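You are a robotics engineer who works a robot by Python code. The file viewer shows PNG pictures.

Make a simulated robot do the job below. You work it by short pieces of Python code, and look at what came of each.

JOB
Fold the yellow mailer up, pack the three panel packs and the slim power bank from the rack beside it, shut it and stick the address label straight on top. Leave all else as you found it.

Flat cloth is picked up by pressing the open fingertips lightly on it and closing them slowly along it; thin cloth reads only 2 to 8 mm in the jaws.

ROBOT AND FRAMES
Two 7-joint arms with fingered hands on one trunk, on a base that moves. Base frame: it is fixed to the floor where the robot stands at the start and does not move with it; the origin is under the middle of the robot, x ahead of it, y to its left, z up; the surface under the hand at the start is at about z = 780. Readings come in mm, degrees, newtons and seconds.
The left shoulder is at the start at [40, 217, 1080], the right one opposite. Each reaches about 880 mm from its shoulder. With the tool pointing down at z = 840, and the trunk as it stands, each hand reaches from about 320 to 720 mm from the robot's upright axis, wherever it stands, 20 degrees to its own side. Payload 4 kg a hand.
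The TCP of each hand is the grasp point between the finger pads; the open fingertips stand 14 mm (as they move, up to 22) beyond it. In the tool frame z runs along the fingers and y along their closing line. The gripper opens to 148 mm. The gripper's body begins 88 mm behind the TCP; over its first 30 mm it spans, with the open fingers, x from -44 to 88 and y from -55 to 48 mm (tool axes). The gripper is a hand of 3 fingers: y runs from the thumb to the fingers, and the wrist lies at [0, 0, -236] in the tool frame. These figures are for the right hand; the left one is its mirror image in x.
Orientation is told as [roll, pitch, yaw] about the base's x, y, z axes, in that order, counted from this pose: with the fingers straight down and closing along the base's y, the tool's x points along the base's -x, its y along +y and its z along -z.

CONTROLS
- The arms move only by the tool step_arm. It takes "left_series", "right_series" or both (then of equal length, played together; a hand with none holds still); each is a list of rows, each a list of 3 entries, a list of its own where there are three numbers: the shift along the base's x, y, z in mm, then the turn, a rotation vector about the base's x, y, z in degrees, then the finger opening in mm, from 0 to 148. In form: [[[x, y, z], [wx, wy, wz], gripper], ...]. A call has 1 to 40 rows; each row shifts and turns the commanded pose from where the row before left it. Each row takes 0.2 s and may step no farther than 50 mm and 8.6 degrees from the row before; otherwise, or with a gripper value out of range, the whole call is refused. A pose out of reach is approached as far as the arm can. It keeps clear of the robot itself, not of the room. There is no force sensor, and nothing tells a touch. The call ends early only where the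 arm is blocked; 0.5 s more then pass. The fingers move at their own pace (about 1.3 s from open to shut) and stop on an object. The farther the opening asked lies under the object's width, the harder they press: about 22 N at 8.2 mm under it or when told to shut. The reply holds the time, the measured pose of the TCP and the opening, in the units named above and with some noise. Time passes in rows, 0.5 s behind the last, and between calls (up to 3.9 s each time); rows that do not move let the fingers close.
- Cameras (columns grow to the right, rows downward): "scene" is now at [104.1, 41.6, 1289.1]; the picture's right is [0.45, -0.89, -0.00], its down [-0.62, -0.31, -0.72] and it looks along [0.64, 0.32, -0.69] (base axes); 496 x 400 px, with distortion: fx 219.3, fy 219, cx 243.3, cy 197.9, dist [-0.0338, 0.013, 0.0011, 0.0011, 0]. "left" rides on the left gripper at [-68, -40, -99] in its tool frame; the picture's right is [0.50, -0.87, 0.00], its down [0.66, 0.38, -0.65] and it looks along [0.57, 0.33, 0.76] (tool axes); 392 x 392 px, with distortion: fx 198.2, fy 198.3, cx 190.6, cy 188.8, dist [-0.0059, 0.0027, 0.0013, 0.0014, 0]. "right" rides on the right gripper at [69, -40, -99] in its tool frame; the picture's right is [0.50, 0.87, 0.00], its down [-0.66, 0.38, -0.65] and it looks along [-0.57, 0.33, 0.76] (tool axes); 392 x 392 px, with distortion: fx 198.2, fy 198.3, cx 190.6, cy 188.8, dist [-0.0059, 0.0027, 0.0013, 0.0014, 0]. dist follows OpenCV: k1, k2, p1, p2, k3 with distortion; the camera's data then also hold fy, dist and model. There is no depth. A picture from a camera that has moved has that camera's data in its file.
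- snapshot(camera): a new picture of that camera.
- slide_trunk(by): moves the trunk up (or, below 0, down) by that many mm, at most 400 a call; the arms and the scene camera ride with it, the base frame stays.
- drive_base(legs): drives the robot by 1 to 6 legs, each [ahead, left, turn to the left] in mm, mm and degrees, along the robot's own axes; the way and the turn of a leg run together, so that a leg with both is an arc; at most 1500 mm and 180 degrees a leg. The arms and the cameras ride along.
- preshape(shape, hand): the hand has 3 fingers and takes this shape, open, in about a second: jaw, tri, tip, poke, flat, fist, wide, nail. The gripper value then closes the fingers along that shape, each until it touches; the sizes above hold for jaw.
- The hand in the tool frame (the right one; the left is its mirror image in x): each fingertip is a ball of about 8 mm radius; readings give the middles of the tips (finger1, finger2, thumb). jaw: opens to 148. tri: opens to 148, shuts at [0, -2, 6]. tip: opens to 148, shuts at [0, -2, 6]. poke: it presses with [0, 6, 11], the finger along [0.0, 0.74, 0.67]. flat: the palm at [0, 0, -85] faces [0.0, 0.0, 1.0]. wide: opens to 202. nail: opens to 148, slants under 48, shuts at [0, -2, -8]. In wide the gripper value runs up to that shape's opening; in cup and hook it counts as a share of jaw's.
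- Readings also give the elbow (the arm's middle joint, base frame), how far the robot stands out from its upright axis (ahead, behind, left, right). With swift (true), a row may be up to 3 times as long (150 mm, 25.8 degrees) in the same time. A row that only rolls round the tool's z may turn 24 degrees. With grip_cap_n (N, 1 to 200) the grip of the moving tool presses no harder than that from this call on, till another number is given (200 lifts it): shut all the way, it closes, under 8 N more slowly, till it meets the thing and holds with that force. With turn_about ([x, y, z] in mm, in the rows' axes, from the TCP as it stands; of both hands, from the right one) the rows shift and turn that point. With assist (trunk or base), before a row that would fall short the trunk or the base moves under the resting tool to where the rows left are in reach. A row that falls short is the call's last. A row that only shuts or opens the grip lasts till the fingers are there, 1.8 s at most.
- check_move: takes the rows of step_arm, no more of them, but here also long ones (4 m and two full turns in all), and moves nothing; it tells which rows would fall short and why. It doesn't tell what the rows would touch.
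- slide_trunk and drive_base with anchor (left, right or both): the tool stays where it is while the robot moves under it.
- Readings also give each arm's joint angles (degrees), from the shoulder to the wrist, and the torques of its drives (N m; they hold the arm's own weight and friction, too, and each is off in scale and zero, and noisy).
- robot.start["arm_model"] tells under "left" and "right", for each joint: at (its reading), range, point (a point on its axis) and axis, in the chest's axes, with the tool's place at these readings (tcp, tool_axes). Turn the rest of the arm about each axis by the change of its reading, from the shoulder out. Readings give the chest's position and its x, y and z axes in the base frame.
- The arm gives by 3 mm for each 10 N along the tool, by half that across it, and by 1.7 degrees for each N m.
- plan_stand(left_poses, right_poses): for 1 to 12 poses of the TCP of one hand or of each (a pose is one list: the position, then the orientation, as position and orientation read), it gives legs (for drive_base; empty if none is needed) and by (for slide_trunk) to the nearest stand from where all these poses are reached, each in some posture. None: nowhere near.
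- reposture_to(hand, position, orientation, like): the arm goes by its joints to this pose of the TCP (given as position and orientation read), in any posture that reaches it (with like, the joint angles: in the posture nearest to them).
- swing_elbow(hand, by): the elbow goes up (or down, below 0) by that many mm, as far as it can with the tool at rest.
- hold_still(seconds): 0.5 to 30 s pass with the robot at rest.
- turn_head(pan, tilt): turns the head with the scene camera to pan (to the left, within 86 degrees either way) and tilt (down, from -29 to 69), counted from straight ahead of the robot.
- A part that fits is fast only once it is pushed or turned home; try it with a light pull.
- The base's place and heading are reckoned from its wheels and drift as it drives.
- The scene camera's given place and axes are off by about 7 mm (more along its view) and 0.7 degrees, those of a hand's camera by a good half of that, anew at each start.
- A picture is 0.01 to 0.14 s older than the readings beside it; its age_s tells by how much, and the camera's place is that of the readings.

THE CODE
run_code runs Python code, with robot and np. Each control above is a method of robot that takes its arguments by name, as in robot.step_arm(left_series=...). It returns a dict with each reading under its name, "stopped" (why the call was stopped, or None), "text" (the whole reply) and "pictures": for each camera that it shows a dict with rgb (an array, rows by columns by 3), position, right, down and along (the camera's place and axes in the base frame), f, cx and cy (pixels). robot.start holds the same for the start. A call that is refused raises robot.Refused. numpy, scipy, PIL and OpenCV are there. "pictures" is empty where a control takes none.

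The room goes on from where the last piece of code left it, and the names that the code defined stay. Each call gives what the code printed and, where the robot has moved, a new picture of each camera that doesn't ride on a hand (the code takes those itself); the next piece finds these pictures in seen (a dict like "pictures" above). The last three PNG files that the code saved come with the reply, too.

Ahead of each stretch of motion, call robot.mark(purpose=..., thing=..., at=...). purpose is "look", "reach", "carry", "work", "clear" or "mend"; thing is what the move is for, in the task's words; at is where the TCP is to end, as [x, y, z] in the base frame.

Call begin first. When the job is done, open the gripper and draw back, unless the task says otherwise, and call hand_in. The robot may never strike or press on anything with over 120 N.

Request:
begin()

```text
The code runs in /workdir/runs/start0.
time_s: 0.0
left_position: [361.3, 372.3, 1049.1]
left_orientation: [-0.1, 0.0, 0.0]
left_finger_gap: 148.0
left_shape: jaw
left_fingertips: [[-70.8, 40.6, 6.2], [70.3, 40.4, 5.9], [0.2, -81.4, 6.2]]
left_joint angles: [-7.9, 132.2, 15.9, 114.0, -77.4, 93.1, -89.1]
left_joint torques: [9.02, 10.91, 5.92, -3.31, -0.13, -0.04, 0.1]
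left_elbow: [103.1, 483.9, 1326.6]
right_position: [521.5, 18.5, 974.9]
right_orientation: [-0.1, 0.1, 0.0]
right_finger_gap: 147.6
right_shape: jaw
right_fingertips: [[71.0, 41.4, 6.1], [-71.0, 40.2, 6.0], [0.2, -81.5, 5.8]]
right_joint angles: [105.1, 7.1, -89.1, 75.7, 143.9, -118.6, 19.6]
right_joint torques: [16.93, 0.62, 5.15, -1.28, 0.14, -0.08, 0.06]
right_elbow: [392.9, -233.9, 1175.7]
trunk travel left (down, up): [-250.0, 256.0]
robot x, y, heading: [-1.5, -2.1, 0.0]
stands out: [604.0, 276.0, 564.0, 293.0]
chest position: [4.2, 1.5, 1079.5]
chest axes: [[1.0, 0.0, -0.004], [0.0, 1.0, -0.0016], [0.004, 0.0016, 1.0]]
head pan, tilt: [26.6, 43.6]
at 0 s; pictures: scene
```

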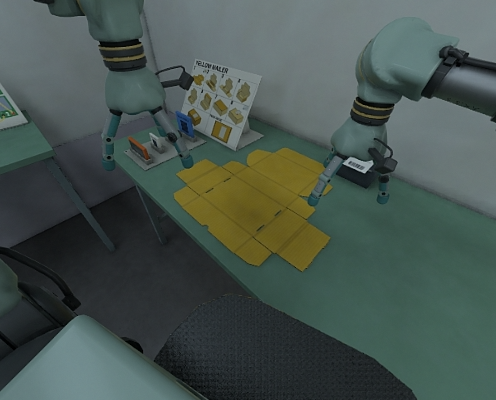

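```python
from PIL import Image
import cv2, json
print(robot.start.keys())
def save(p, name, s=3, crop=None):
    im = p['rgb']
    if crop: im = im[crop[1]:crop[3], crop[0]:crop[2]]
    im = cv2.resize(np.array(im), None, fx=s, fy=s, interpolation=cv2.INTER_CUBIC)
    Image.fromarray(im).save(name)
S={}
for c in ['scene','left','right']:
    r=robot.snapshot(camera=c)
    S[c]=r['pictures'][c]
    print({k:v for k,v in S[c].items() if k!='rgb'})
    save(S[c], c+'.png', 3 if c=='scene' else 2.5)
print(robot.start['arm_model'])
print(robot.start['text'])
```

```text
dict_keys(['stopped', 'text', 'time_s', 'left_position', 'left_orientation', 'left_finger_gap', 'left_shape', 'left_fingertips', 'left_joint angles', 'left_joint torques', 'left_elbow', 'right_position', 'right_orientation', 'right_finger_gap', 'right_shape', 'right_fingertips', 'right_joint angles', 'right_joint torques', 'right_elbow', 'trunk travel left (down, up)', 'robot x, y, heading', 'stands out', 'chest position', 'chest axes', 'head pan, tilt', 'pictures', 'arm_model'])
{'position': array([ 104.1,   41.6, 1289.1]), 'right': array([ 4.473e-01, -8.944e-01, -3.000e-04]), 'down': array([-0.6196, -0.3097, -0.7212]), 'along': array([ 0.6449,  0.3228, -0.6927]), 'f': 219.3, 'cx': 243.3, 'cy': 197.9, 'fy': 219.0, 'dist': array([-0.0338,  0.013 ,  0.0011,  0.0011,  0.    ]), 'model': 'radial', 'age_s': 0.032}
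{'position': array([ 428.4,  331.5, 1147.9]), 'right': array([-0.4991, -0.8665,  0.0015]), 'down': array([-0.6549,  0.3783,  0.6543]), 'along': array([-0.5676,  0.3256, -0.7563]), 'f': 198.2, 'cx': 190.6, 'cy': 188.8, 'fy': 198.3, 'dist': array([-0.0059,  0.0027,  0.0013,  0.0014,  0.    ]), 'model': 'radial', 'age_s': 0.033}
{'position': array([ 451.7,  -20.7, 1075.7]), 'right': array([-4.999e-01,  8.661e-01, -3.000e-04]), 'down': array([0.6569, 0.3794, 0.6516]), 'along': array([ 0.5644,  0.3255, -0.7586]), 'f': 198.2, 'cx': 190.6, 'cy': 188.8, 'fy': 198.3, 'dist': array([-0.0059,  0.0027,  0.0013,  0.0014,  0.    ]), 'model': 'radial', 'age_s': 0.015}
{'left': {'at': [-7.87, 132.2, 15.9, 114.04, -77.39, 93.07, -89.08], 'range': [[-66.0, 170.0], [-23.0, 147.0], [-147.0, 147.0], [2.0, 144.0], [-164.0, 164.0], [-164.0, 164.0], [-172.0, 172.0]], 'point': [[35.7, 144.6, 1.2], [35.7, 214.8, 1.3], [45.5, 295.8, 74.4], [97.7, 479.4, 247.1], [188.5, 455.8, 248.1], [350.8, 367.1, 209.4], [351.2, 367.2, 154.4]], 'axis': [[0.0, -1.0, -0.0016], [0.9911, 0.0002, -0.1329], [-0.0893, -0.7398, -0.6669], [0.1768, 0.6472, -0.7416], [-0.8588, 0.4695, 0.2049], [0.0101, 0.8647, 0.5021], [-0.0071, -0.0022, 1.0]], 'slides': [False, False, False, False, False, False, False], 'tcp': [352.4, 367.6, -26.3], 'tool_axes': [[-1.0, -0.0002, -0.0071], [-0.0002, 1.0, 0.0022], [0.0071, 0.0022, -1.0]]}, 'right': {'at': [105.09, 7.07, -89.06, 75.72, 143.88, -118.6, 19.64], 'range': [[-66.0, 170.0], [-23.0, 147.0], [-147.0, 147.0], [2.0, 144.0], [-164.0, 164.0], [-164.0, 164.0], [-172.0, 172.0]], 'point': [[35.7, -148.2, 0.7], [35.7, -218.3, 0.6], [140.6, -231.9, 29.3], [388.7, -233.6, 97.8], [446.6, -161.8, 115.1], [512.1, 14.0, 136.5], [512.5, 14.1, 81.5]], 'axis': [[0.0, -1.0, -0.0016], [0.2643, 0.0016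, -0.9644], [0.9571, -0.1236, 0.262], [-0.2662, -0.0179, 0.9638], [0.347, 0.931, 0.1132], [0.8188, 0.2921, -0.4942], [0.0065, 0.0023, -1.0]], 'slides': [False, False, False, False, False, False, False], 'tcp': [513.6, 14.6, -99.2], 'tool_axes': [[-1.0, 0.0001, -0.0065], [0.0001, 1.0, 0.0023], [0.0065, 0.0023, -1.0]]}}
time_s: 0.0
left_position: [361.3, 372.3, 1049.1]
left_orientation: [-0.1, 0.0, 0.0]
left_finger_gap: 148.0
left_shape: jaw
left_fingertips: [[-70.8, 40.6, 6.2], [70.3, 40.4, 5.9], [0.2, -81.4, 6.2]]
left_joint angles: [-7.9, 132.2, 15.9, 114.0, -77.4, 93.1, -89.1]
left_joint torques: [9.02, 10.91, 5.92, -3.31, -0.13, -0.04, 0.1]
left_elbow: [103.1, 483.9, 1326.6]
right_position: [521.5, 18.5, 974.9]
right_orientation: [-0.1, 0.1, 0.0]
right_finger_gap: 147.6
right_shape: jaw
right_fingertips: [[71.0, 41.4, 6.1], [-71.0, 40.2, 6.0], [0.2, -81.5, 5.8]]
right_joint angles: [105.1, 7.1, -89.1, 75.7, 143.9, -118.6, 19.6]
right_joint torques: [16.93, 0.62, 5.15, -1.28, 0.14, -0.08, 0.06]
right_elbow: [392.9, -233.9, 1175.7]
trunk travel left (down, up): [-250.0, 256.0]
robot x, y, heading: [-1.5, -2.1, 0.0]
stands out: [604.0, 276.0, 564.0, 293.0]
chest position: [4.2, 1.5, 1079.5]
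chest axes: [[1.0, 0.0, -0.004], [0.0, 1.0, -0.0016], [0.004, 0.0016, 1.0]]
head pan, tilt: [26.6, 43.6]
at 0 s; pictures: scene.png, left.png, right.png
```

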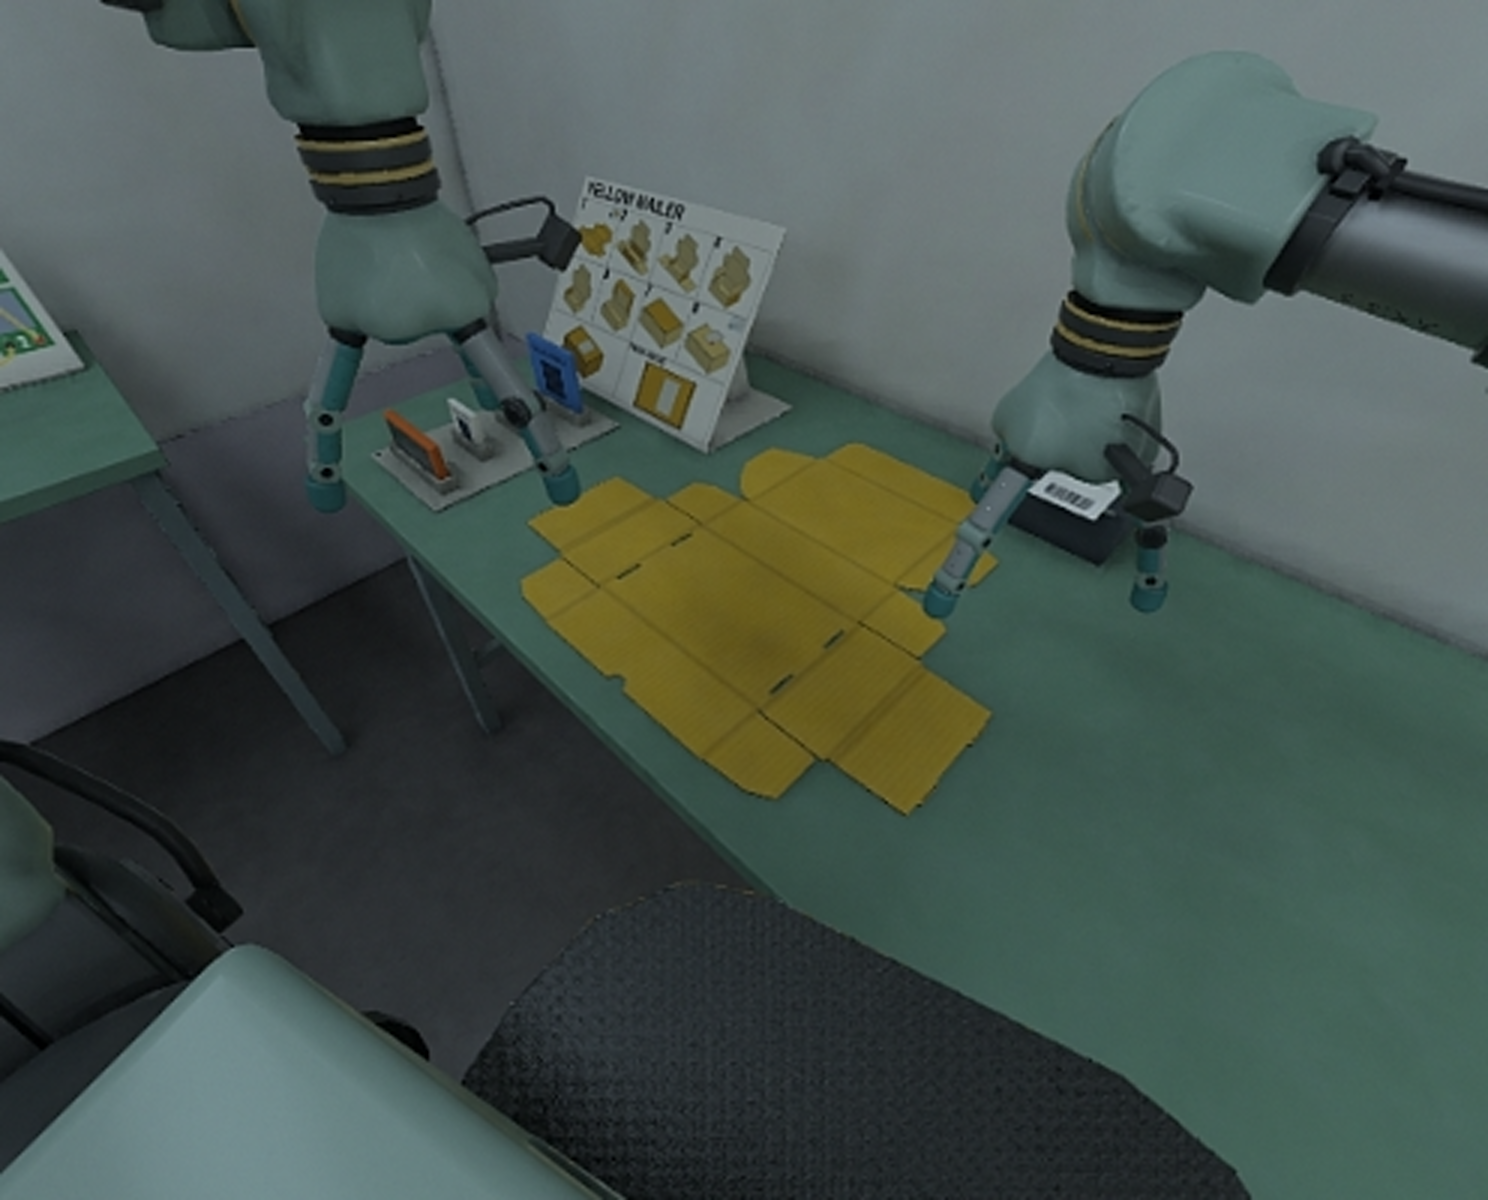

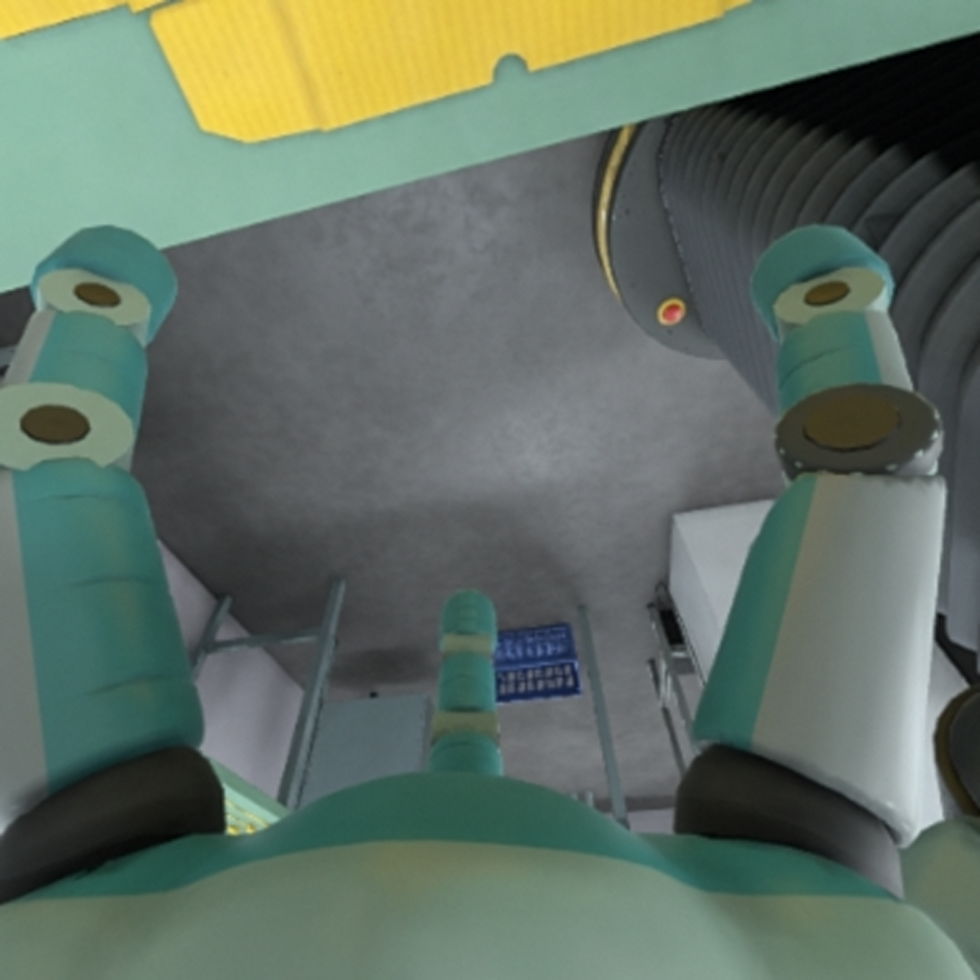

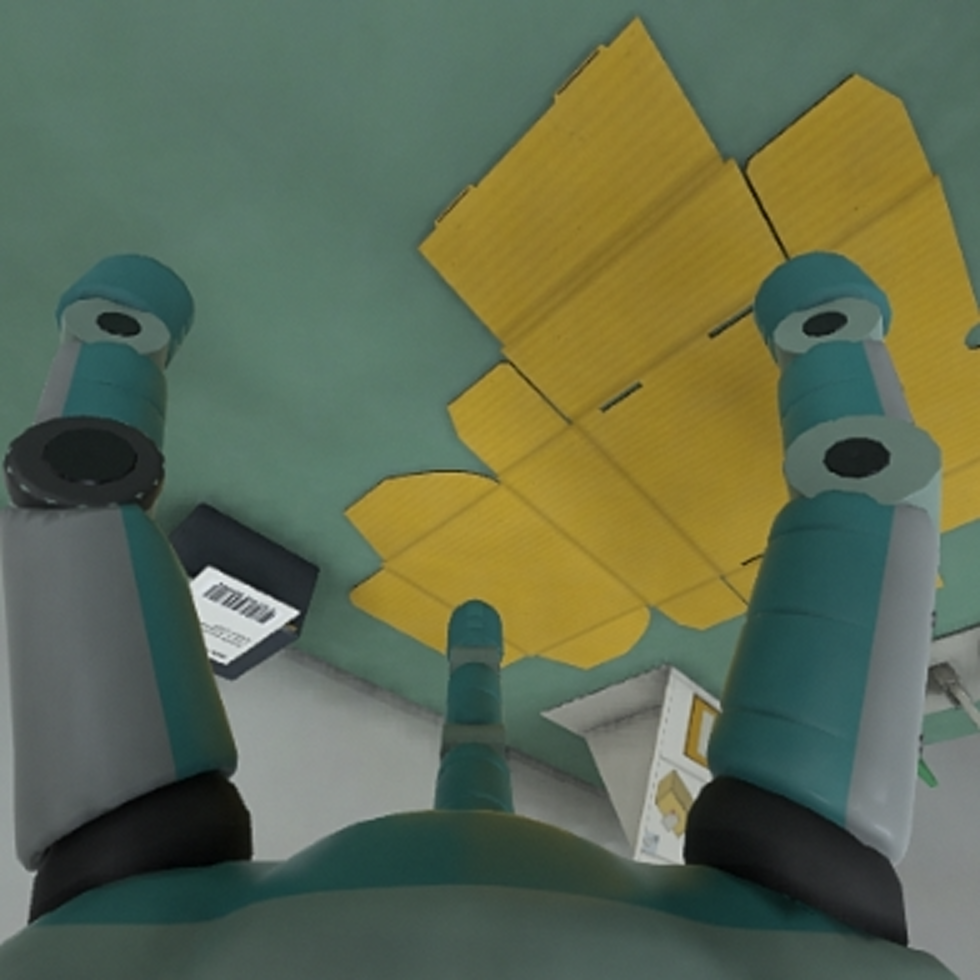

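```python
def avg(cam,n=8):
    ims=[];p=None
    for i in range(n):
        p=robot.snapshot(camera=cam)['pictures'][cam]; ims.append(p['rgb'].astype(np.float32))
    p=dict(p); p['rgb']=np.clip(np.mean(ims,0),0,255).astype(np.uint8); p['f32']=np.mean(ims,0)
    return p
def proj(p,P):
    P=np.atleast_2d(np.array(P,float))-p['position']
    x=P@p['right'];y=P@p['down'];z=P@p['along']
    a=x/z;b=y/z;r2=a*a+b*b;k1,k2,p1,p2,k3=p['dist']
    d=1+k1*r2+k2*r2*r2+k3*r2**3
    u=a*d+2*p1*a*b+p2*(r2+2*a*a); v=b*d+p1*(r2+2*b*b)+2*p2*a*b
    out=np.stack([u*p['f']+p['cx'],v*p['fy']+p['cy']],-1)
    out[z<=1]=-1e4
    return out
def ray(p,uv):
    K=np.array([[p['f'],0,p['cx']],[0,p['fy'],p['cy']],[0,0,1]])
    n=cv2.undistortPoints(np.array(uv,float).reshape(-1,1,2),K,np.array(p['dist'],float)).reshape(-1,2)
    d=n[:,:1]*p['right']+n[:,1:]*p['down']+p['along']
    return d/np.linalg.norm(d,axis=1,keepdims=True)
def onz(p,uv,z):
    d=ray(p,uv); t=(z-p['position'][2])/d[:,2]
    return p['position']+d*t[:,None]
def tri(obs):
    A=np.zeros((3,3));b=np.zeros(3)
    for p,uv in obs:
        d=ray(p,[uv])[0];M=np.eye(3)-np.outer(d,d);A+=M;b+=M@p['position']
    X=np.linalg.solve(A,b)
    return X,[float(np.linalg.norm(np.cross(X-p['position'],ray(p,[uv])[0]))) for p,uv in obs]
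def rect(p,x0,x1,y0,y1,z,s=1.5,grid=50,gain=1.0):
    # top-down picture: up = +x, left = +y
    xs=np.arange(x1,x0,-1/s);ys=np.arange(y1,y0,-1/s)
    X,Y=np.meshgrid(xs,ys,indexing='ij')
    uv=proj(p,np.stack([X.ravel(),Y.ravel(),np.full(X.size,z)],1)).reshape(*X.shape,2).astype(np.float32)
    src=p.get('f32',p['rgb'].astype(np.float32))
    im=np.clip(cv2.remap(src,uv[...,0],uv[...,1],cv2.INTER_CUBIC)*gain,0,255).astype(np.uint8)
    if grid:
        for x in np.arange(np.ceil(x0/grid)*grid,x1,grid):
            r=int(round((x1-x)*s)); cv2.putText(im,str(int(x)),(2,r+4),0,0.45,(255,255,255),1)
            for y in np.arange(np.ceil(y0/grid)*grid,y1,grid):
                c=int(round((y1-y)*s)); cv2.drawMarker(im,(c,r),(255,0,0),cv2.MARKER_CROSS,7,1)
        for y in np.arange(np.ceil(y0/grid)*grid,y1,grid):
            c=int(round((y1-y)*s)); cv2.putText(im,str(int(y)),(c-14,12),0,0.45,(255,255,255),1)
    return im
S0=avg('scene',12);R0=avg('right',6);L0=avg('left',6)
Image.fromarray(rect(S0,200,900,-150,850,780,1.4,gain=1.6)).save('a.png')
Image.fromarray(rect(R0,200,900,-150,850,780,1.4,gain=1.3)).save('b.png')
im=np.clip(S0['f32'][50:175,115:275]*1.7,0,255).astype(np.uint8)
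Image.fromarray(cv2.resize(im,None,fx=9,fy=9,interpolation=cv2.INTER_LANCZOS4)).save('c.png')
```

```text
at 0 s; pictures: a.png, b.png, c.png
```

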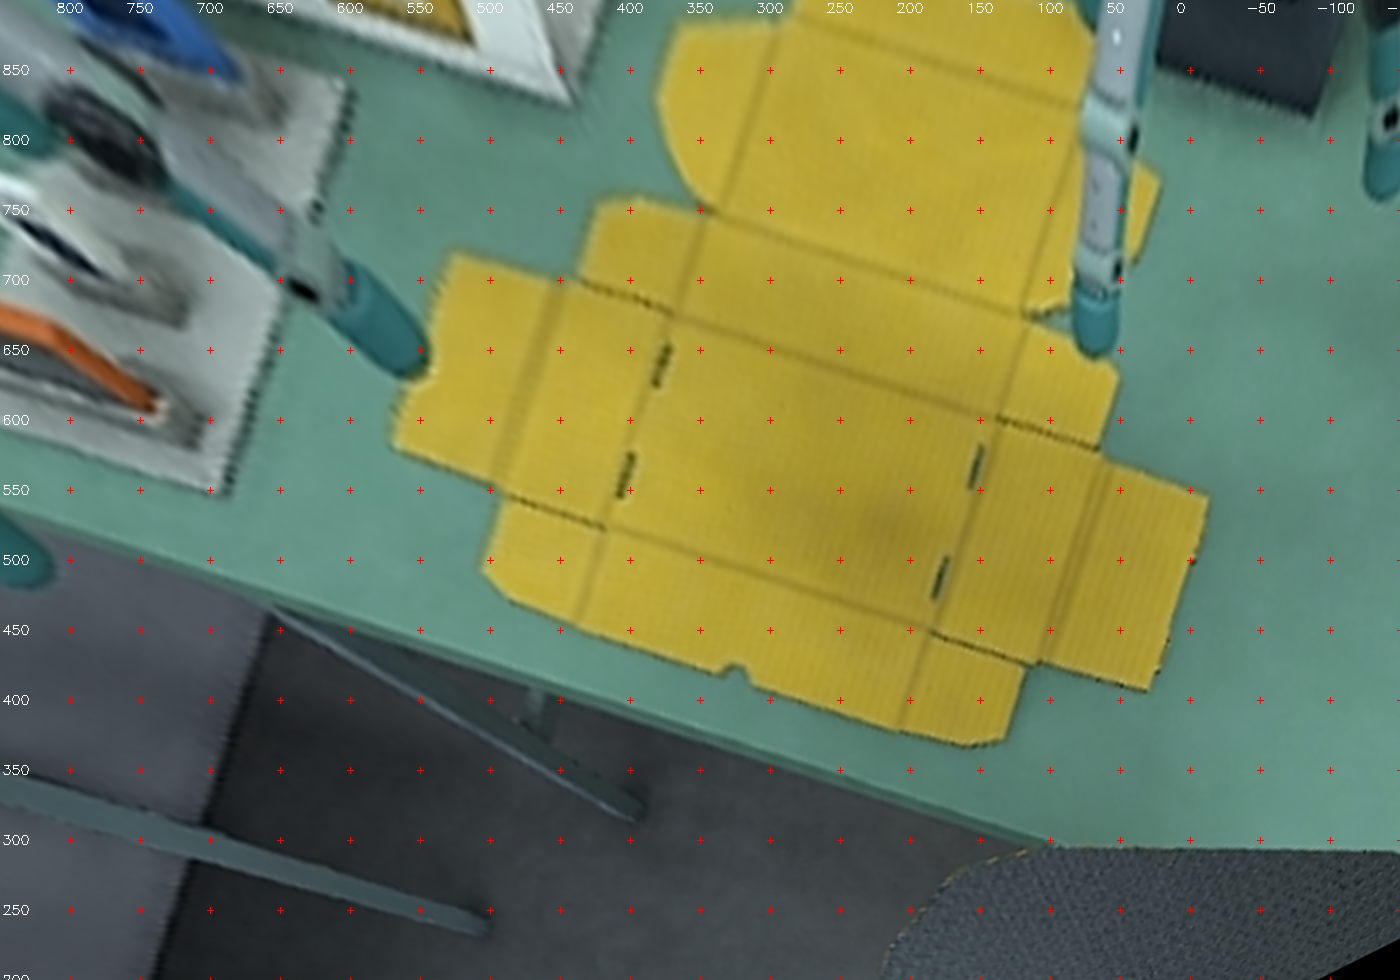

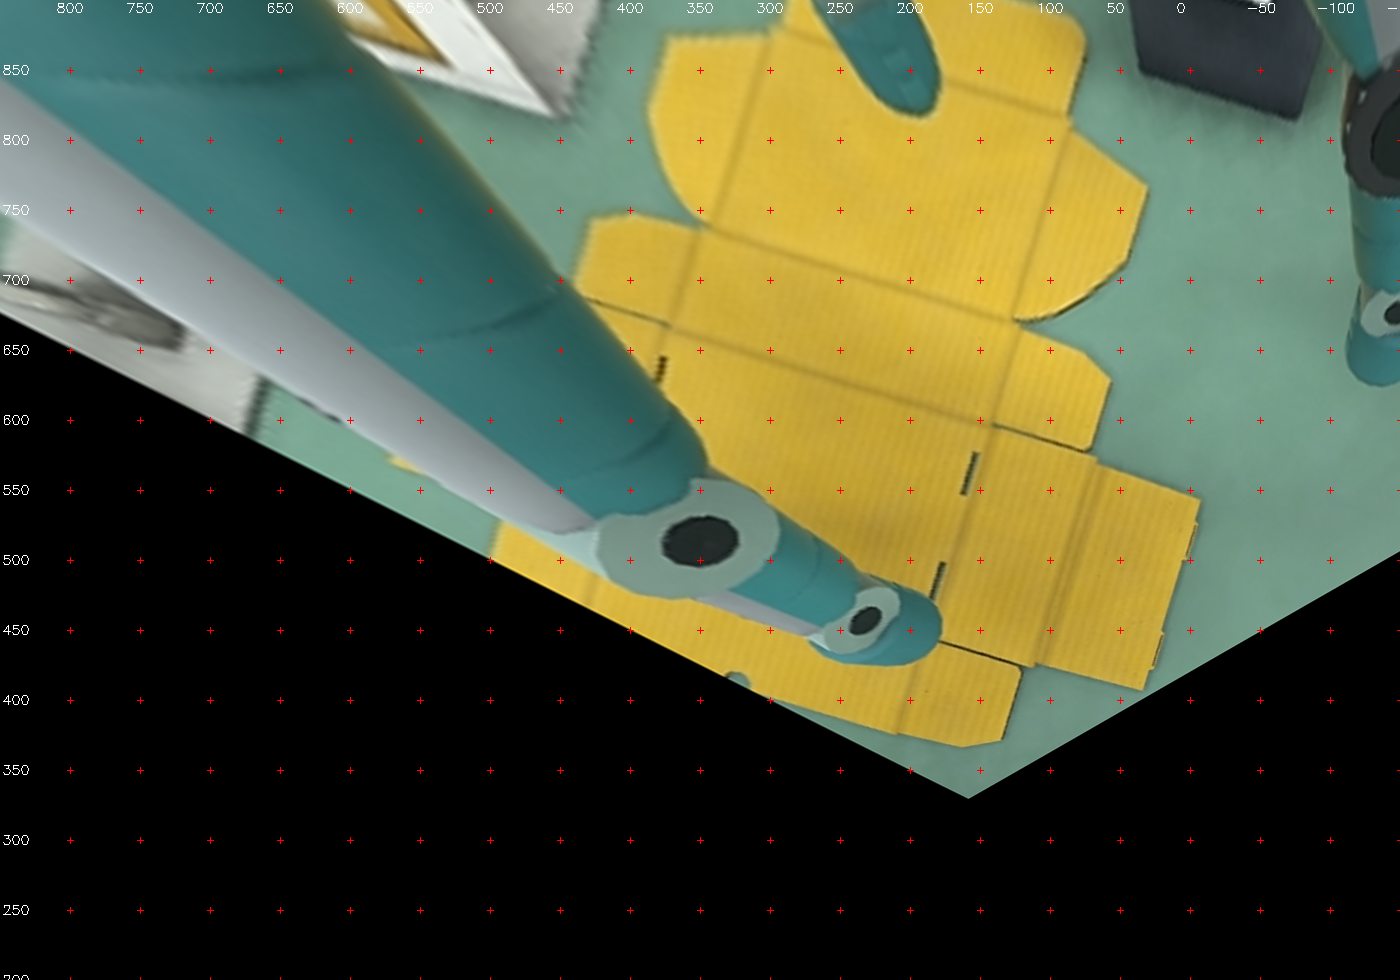

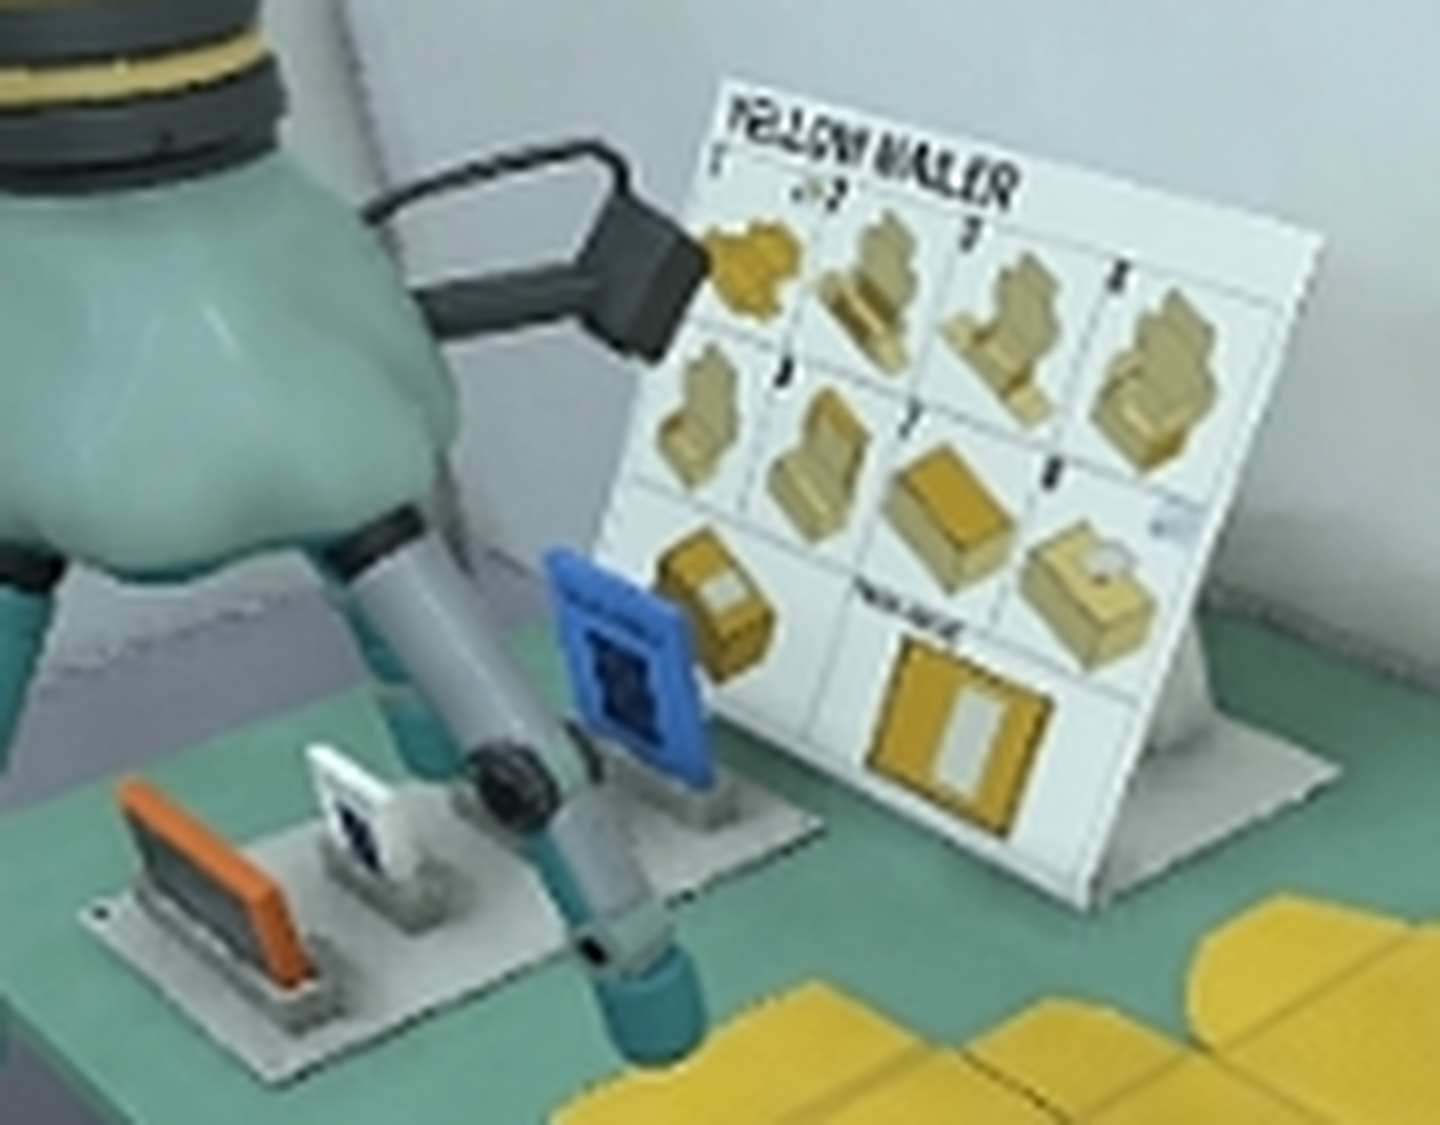

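```python
def zoom(p,box,s,gain=1.0,name=None,grid=0):
    src=p.get('f32',p['rgb'].astype(np.float32))
    im=np.clip(src[box[1]:box[3],box[0]:box[2]]*gain,0,255).astype(np.uint8)
    im=cv2.resize(im,None,fx=s,fy=s,interpolation=cv2.INTER_CUBIC)
    if grid:
        for u in range(int(np.ceil(box[0]/grid)*grid),box[2],grid):
            c=int((u-box[0]+.5)*s); cv2.line(im,(c,0),(c,6),(255,0,0),1); cv2.putText(im,str(u),(c-12,20),0,0.4,(255,255,255),1)
        for v in range(int(np.ceil(box[1]/grid)*grid),box[3],grid):
            r=int((v-box[1]+.5)*s); cv2.line(im,(0,r),(6,r),(255,0,0),1); cv2.putText(im,str(v),(8,r+4),0,0.4,(255,255,255),1)
    if name: Image.fromarray(im).save(name)
    return im
zoom(R0,(130,0,392,280),5,1.3,'a.png',20)
zoom(R0,(55,190,145,285),12,1.3,'b.png',10)
zoom(L0,(0,0,392,150),4,1.0,'c.png',20)
print('left table corner',onz(S0,[(163/3,455/3),(0,505/3),(75/3,335/3)],780))
print('legs',onz(S0,[(492/3,732/3),(340/3,752/3)],0))
print('table edge',onz(S0,[(790/3,900/3),(400/3,530/3),(340/3,425/3)],780))
print('wall line',onz(S0,[(1480/3,665/3),(860/3,400/3)],780))
print('L floor',onz(L0,[(340/2.5,580/2.5),(225/2.5,600/2.5),(582/2.5,608/2.5),(672/2.5,515/2.5),(765/2.5,500/2.5),(660/2.5,590/2.5)],0))
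print('base rim',onz(L0,[(595/2.5,200/2.5),(620/2.5,310/2.5),(700/2.5,355/2.5)],250))
```

```text
left table corner [[ 469.51910587 1160.39464053  780.        ]
 [ 295.25226161 1233.73529177  780.        ]
 [ 662.23232131 1775.30191623  780.        ]]
legs [[ 639.4991752   930.52195773    0.        ]
 [ 438.59362349 1206.67897871    0.        ]]
table edge [[299.44191513  88.86557412 780.        ]
 [496.45486529 701.7498835  780.        ]
 [646.63952378 992.09234946 780.        ]]
wall line [[ 827.4627392  -452.66989063  780.        ]
 [1078.73341137  293.47534019  780.        ]]
L floor [[ -641.82296871  1540.97053981     0.        ]
 [ -513.84561573  2019.39394206     0.        ]
 [-1269.77267877   819.21302599     0.        ]
 [ -919.55325156   359.06364852     0.        ]
 [-1000.3646365     80.3451119      0.        ]
 [-1307.61332337   513.230574       0.        ]]
base rim [[ 165.7671305   259.11519907  250.        ]
 [ -32.33415909  285.93539843  250.        ]
 [-200.67319613  178.94528381  250.        ]]
at 0 s; pictures: a.png, b.png, c.png
```

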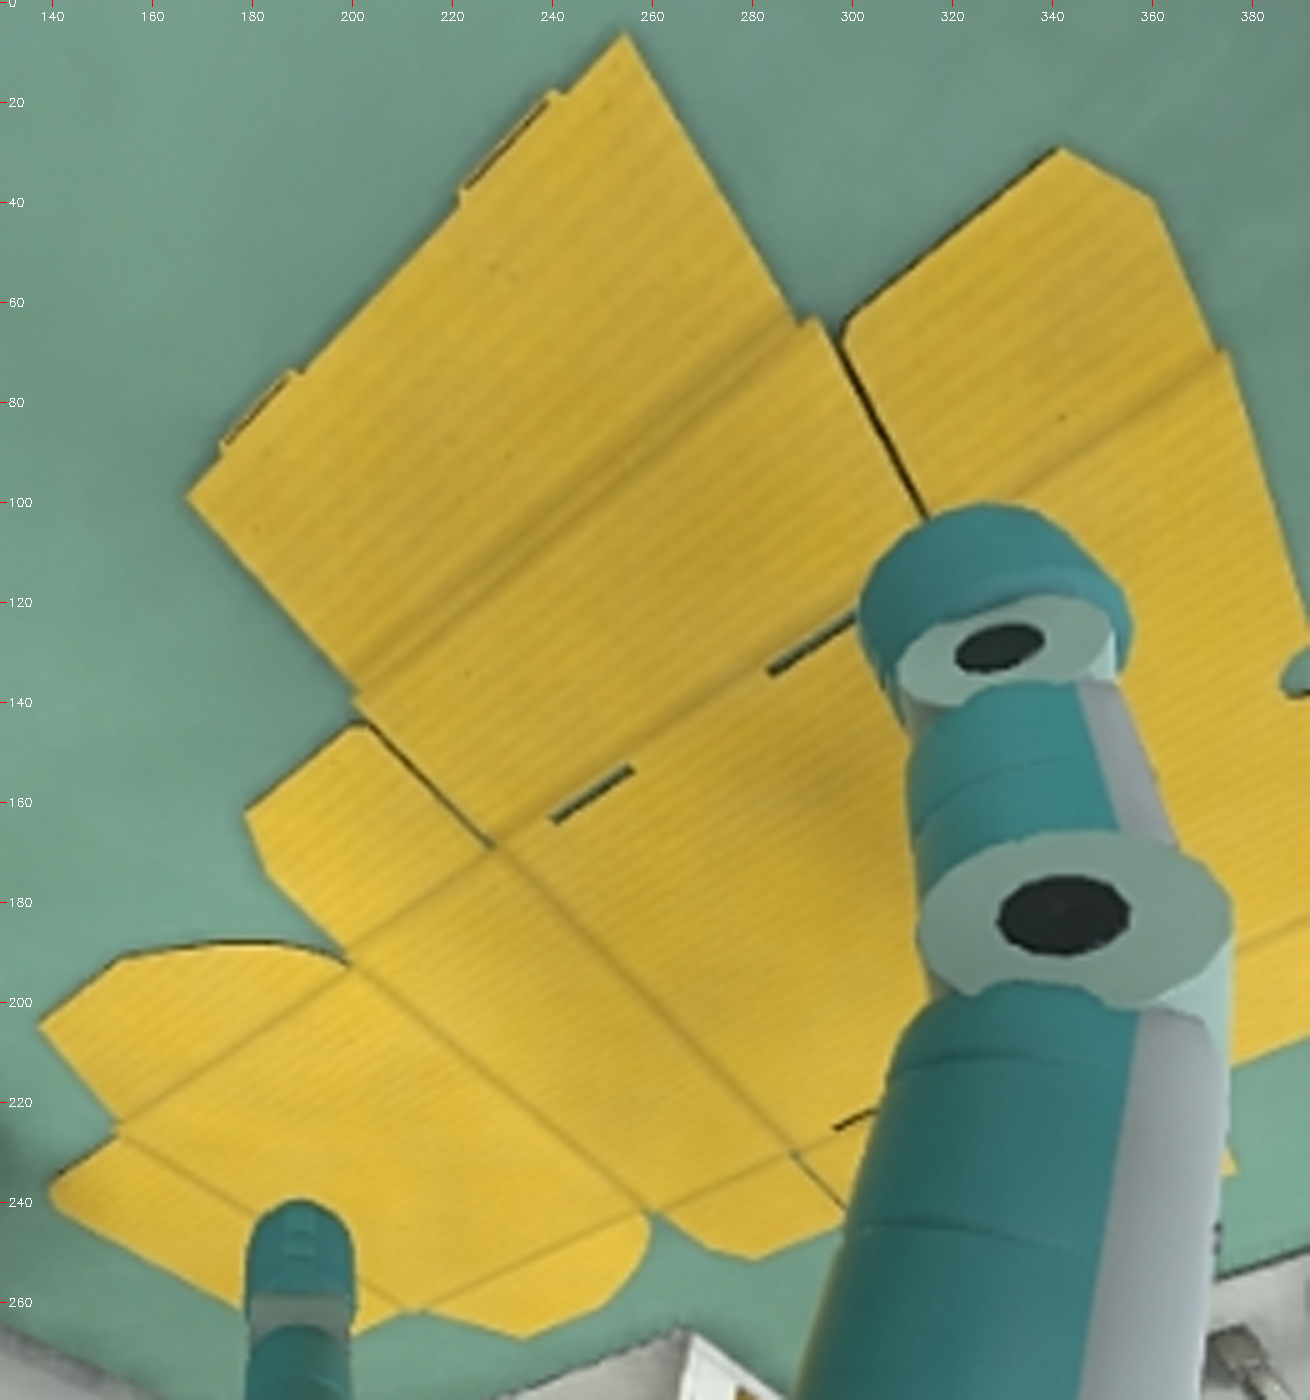

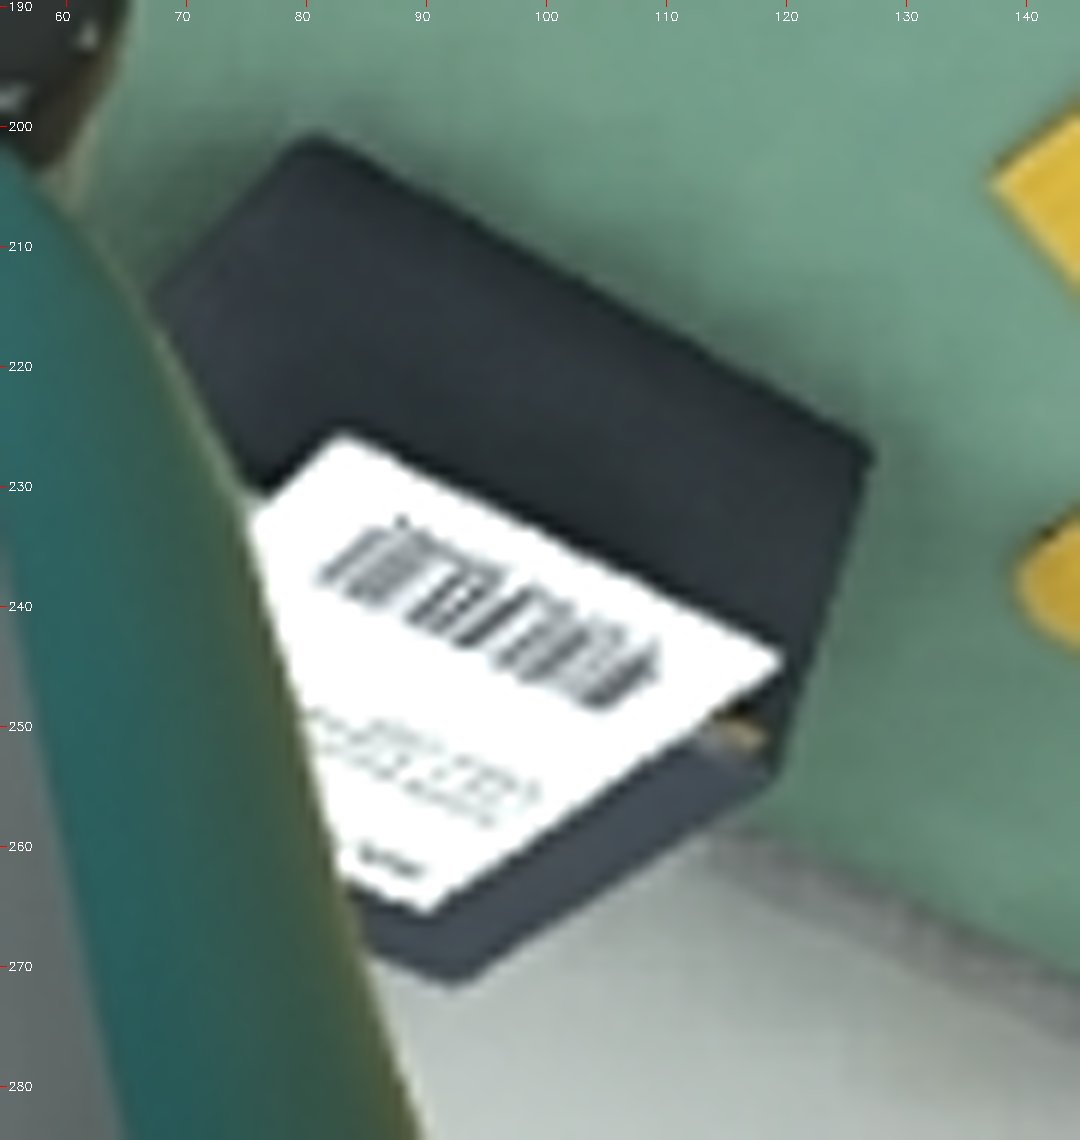

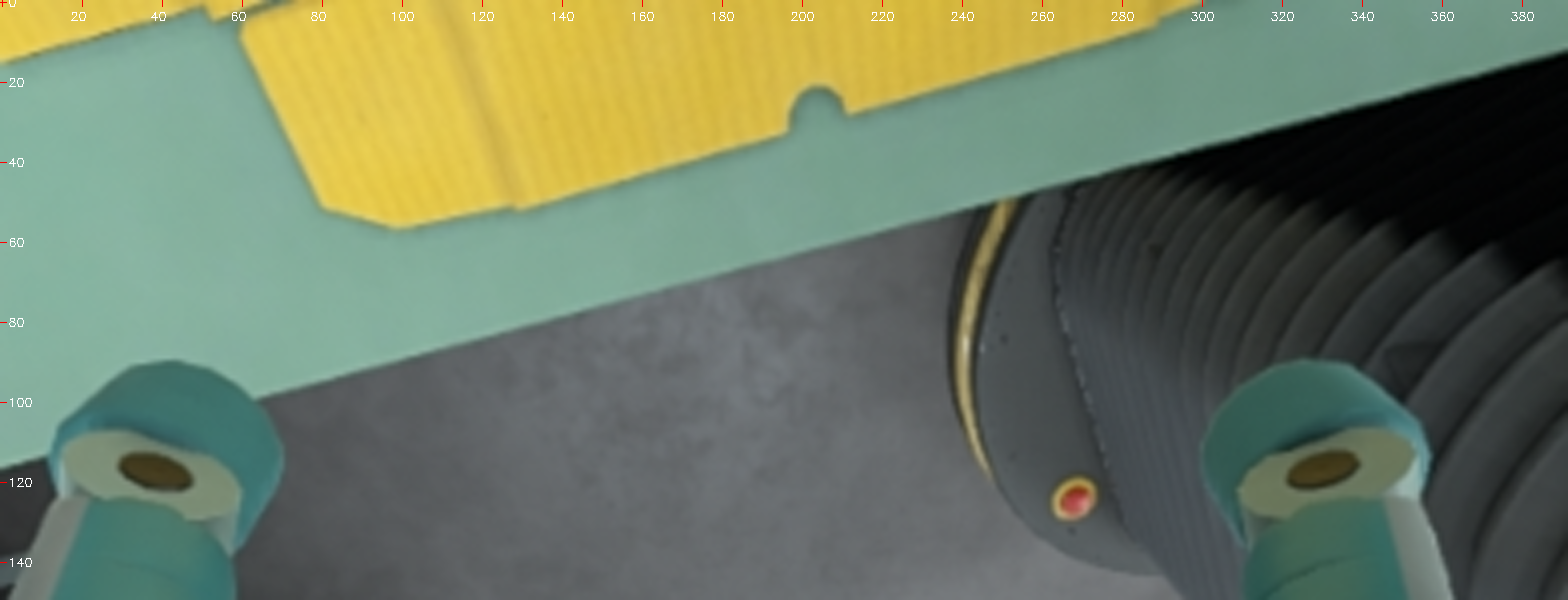

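```python
def zp(box,s,x,y): return (box[0]+(x+.5)/s-.5, box[1]+(y+.5)/s-.5)
b=(130,0)
ptsR={'inF':(626,32),'inB':(186,497),'outF':(815,316),'outB':(355,705),'baseBR':(495,847),'baseBL':(790,1152),'lidR':(350,965),'lidL':(648,1212),'tuckR':(118,1128),'tuckL':(412,1311),
 'earF1':(1061,147),'earF2':(1155,200),'frontR':(1228,352),'wing1':(38,1026),'wing2':(118,958),'earB1':(245,812),'earB2':(268,877),'slotB1':(553,822),'slotB2':(632,768),'slotF1':(770,673)}
W={k:onz(R0,[zp(b,5,*v)],783)[0] for k,v in ptsR.items()}
for k,v in W.items(): print(k,v.round(1))
e=onz(L0,[zp((0,0),4,0,469),zp((0,0),4,1567,50),zp((0,0),4,700,288)],780); print(e, np.degrees(np.arctan2(*(e[0]-e[1])[[1,0]])))
f=onz(L0,[zp((0,0),4,520,210),zp((0,0),4,1157,26),zp((0,0),4,400,229),zp((0,0),4,322,207)],783); print(f, np.degrees(np.arctan2(*(f[0]-f[1])[[1,0]])),np.linalg.norm(f[0]-f[1]))
d=W['baseBL']-W['baseBR']; print(np.linalg.norm(d),np.degrees(np.arctan2(d[1],d[0])))
d=W['inB']-W['inF']; print(np.linalg.norm(d),np.degrees(np.arctan2(d[1],d[0])))
```

```text
inF [407.3  33.9 783. ]
inB [542.3  -7.2 783. ]
outF [423.7 111.3 783. ]
outB [572.8  67.6 783. ]
baseBR [594.9 140.5 783. ]
baseBL [665.8 367.7 783. ]
lidR [669.1 125.3 783. ]
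lidL [736.1 343.3 783. ]
tuckR [808.7  85.4 783. ]
tuckL [875.9 294.2 783. ]
earF1 [372.2 133.9 783. ]
earF2 [367.2 162.2 783. ]
frontR [376.2 209.2 783. ]
wing1 [763.6  30.1 783. ]
wing2 [711.7  44.2 783. ]
earB1 [626.6  55.9 783. ]
earB2 [647.3  76.4 783. ]
slotB1 [576.1 151.6 783. ]
slotB2 [545.7 160.8 783. ]
slotF1 [498.  174.9 783. ]
[[486.48700345 710.93511918 780.        ]
 [294.7580589   87.30851204 780.        ]
 [383.94658699 386.65556063 780.        ]] 72.91037878237307
[[440.87055281 431.53948865 783.        ]
 [372.52149419 209.56858851 783.        ]
 [459.55718507 475.88186901 783.        ]
 [479.61359952 496.31542092 783.        ]] 72.8854063642588 232.2556227930163
238.00465379660048 72.65891705653713
141.1015734794526 -16.949443159450986
at 0 s; pictures: none, as the robot has not moved
```

```python
from scipy.spatial.transform import Rotation as Rot
th=np.radians(-17.1)
U=np.array([np.cos(th),np.sin(th),0]);V=np.array([-np.sin(th),np.cos(th),0])
tgt=-174*U+426*V
disp=tgt[:2]-np.array([-1.5,-2.1])
h=th/2; c,s=np.cos(-h),np.sin(-h)
leg=np.array([[c,-s],[s,c]])@disp/(np.sin(h)/h)
print(tgt,leg)
robot.mark(purpose='reach',thing='yellow mailer',at=[float(x) for x in tgt+361*U+372*V+[0,0,1049]])
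r=robot.drive_base(legs=[[float(leg[0]),float(leg[1]),-17.1]])
print(r['text'])
r=robot.turn_head(pan=5,tilt=42)
print(r['text'])
S1=avg('scene',8)
zoom(S1,(0,0,496,400),3,1.5,'a.png',20);
```

```text
[-41.04680603 458.33084089   0.        ] [-107.96091466  451.1066886 ]
time_s: 3.1
left_position: [414.6, 708.9, 1047.5]
left_orientation: [0.0, 0.1, -16.9]
left_finger_gap: 148.0
left_shape: jaw
left_fingertips: [[-70.8, 40.6, 6.2], [70.3, 40.4, 5.9], [0.2, -81.4, 6.2]]
left_joint angles: [-8.0, 132.3, 16.1, 114.0, -77.2, 93.1, -89.1]
left_joint torques: [9.21, 9.83, 5.55, -3.57, -0.24, 0.02, 0.08]
left_elbow: [201.1, 892.8, 1323.2]
right_position: [464.6, 324.8, 975.6]
right_orientation: [0.1, 0.2, -17.0]
right_finger_gap: 147.6
right_shape: jaw
right_fingertips: [[71.0, 41.4, 6.1], [-71.0, 40.2, 6.0], [0.2, -81.5, 5.8]]
right_joint angles: [105.1, 7.2, -89.1, 75.8, 144.0, -118.6, 19.6]
right_joint torques: [17.88, -0.17, 5.46, -2.06, 0.27, -0.09, 0.08]
right_elbow: [273.8, 124.7, 1177.7]
trunk travel left (down, up): [-250.0, 256.0]
robot x, y, heading: [-37.4, 462.1, -16.9]
stands out: [604.0, 276.0, 562.0, 295.0]
chest position: [-35.3, 461.4, 1079.1]
chest axes: [[0.9567, -0.2912, -0.004], [0.2912, 0.9567, -0.0004], [0.004, -0.0007, 1.0]]
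head pan, tilt: [26.6, 43.6]
time_s: 4.3
left_position: [414.6, 710.9, 1047.5]
left_orientation: [-0.1, 0.1, -16.9]
left_finger_gap: 148.0
left_shape: jaw
left_fingertips: [[-70.8, 40.6, 6.2], [70.3, 40.4, 5.9], [0.2, -81.4, 6.2]]
left_joint angles: [-7.9, 132.2, 15.9, 113.9, -77.3, 93.1, -89.2]
left_joint torques: [8.65, 10.63, 5.7, -3.33, -0.17, -0.07, 0.1]
left_elbow: [201.2, 893.3, 1324.7]
right_position: [466.4, 326.9, 976.4]
right_orientation: [-0.1, 0.2, -16.9]
right_finger_gap: 147.6
right_shape: jaw
right_fingertips: [[71.0, 41.4, 6.1], [-71.0, 40.2, 6.0], [0.2, -81.5, 5.8]]
right_joint angles: [105.1, 7.0, -89.1, 75.7, 144.0, -118.6, 19.7]
right_joint torques: [17.64, 1.59, 5.55, -1.35, 0.08, -0.08, -0.01]
right_elbow: [271.4, 126.8, 1176.3]
trunk travel left (down, up): [-250.0, 256.0]
robot x, y, heading: [-37.4, 462.1, -16.9]
stands out: [604.0, 276.0, 564.0, 292.0]
chest position: [-33.9, 462.0, 1079.8]
chest axes: [[0.9567, -0.2911, -0.004], [0.2911, 0.9567, -0.0016], [0.0043, 0.0004, 1.0]]
head pan, tilt: [5.0, 41.9]
at 4 s; pictures: scene, a.png
```

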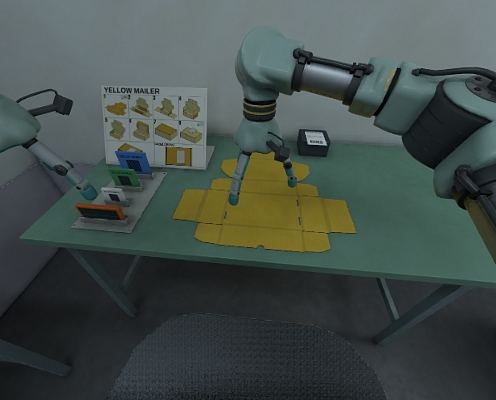

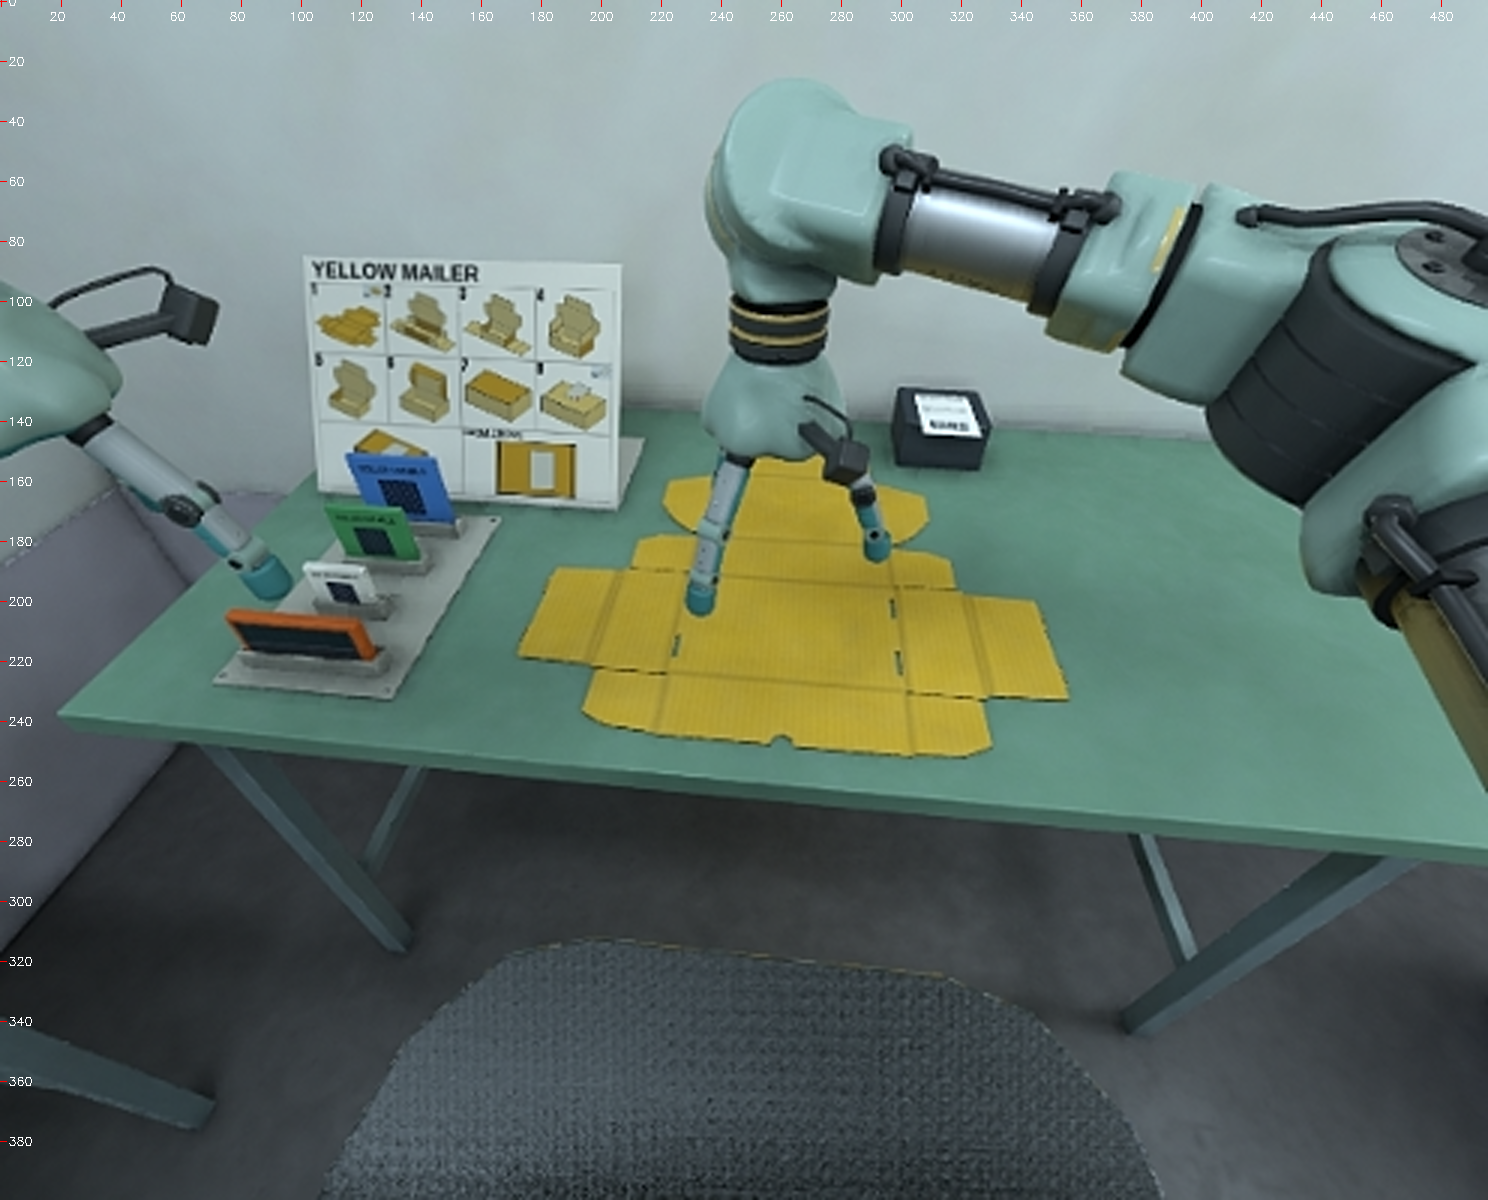

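```python
RT=np.stack([U,V,[0,0,1.]],1)   # table -> base
OT=256.1*U+426*V+np.array([0,0,780.])
def toT(p): return (np.array(p,float)-OT)@RT
def toB(p): return np.array(p,float)@RT.T+OT
def camT(p):
    q=dict(p); q['position']=toT(p['position'])
    for k in ('right','down','along'): q[k]=np.array(p[k])@RT
    return q
def look(cam,n=4): return camT(avg(cam,n))
S1t=camT(S1);R1=look('right',6);L1=look('left',4)
zoom(S1,(95,78,215,175),11,1.6,'a.png')
zoom(R1,(0,0,392,392),3,1.2,'b.png',20)
Image.fromarray(rect(S1t,-50,720,-400,650,3,1.3,gain=1.6)).save('c.png')
```

```text
at 4 s; pictures: a.png, b.png, c.png
```

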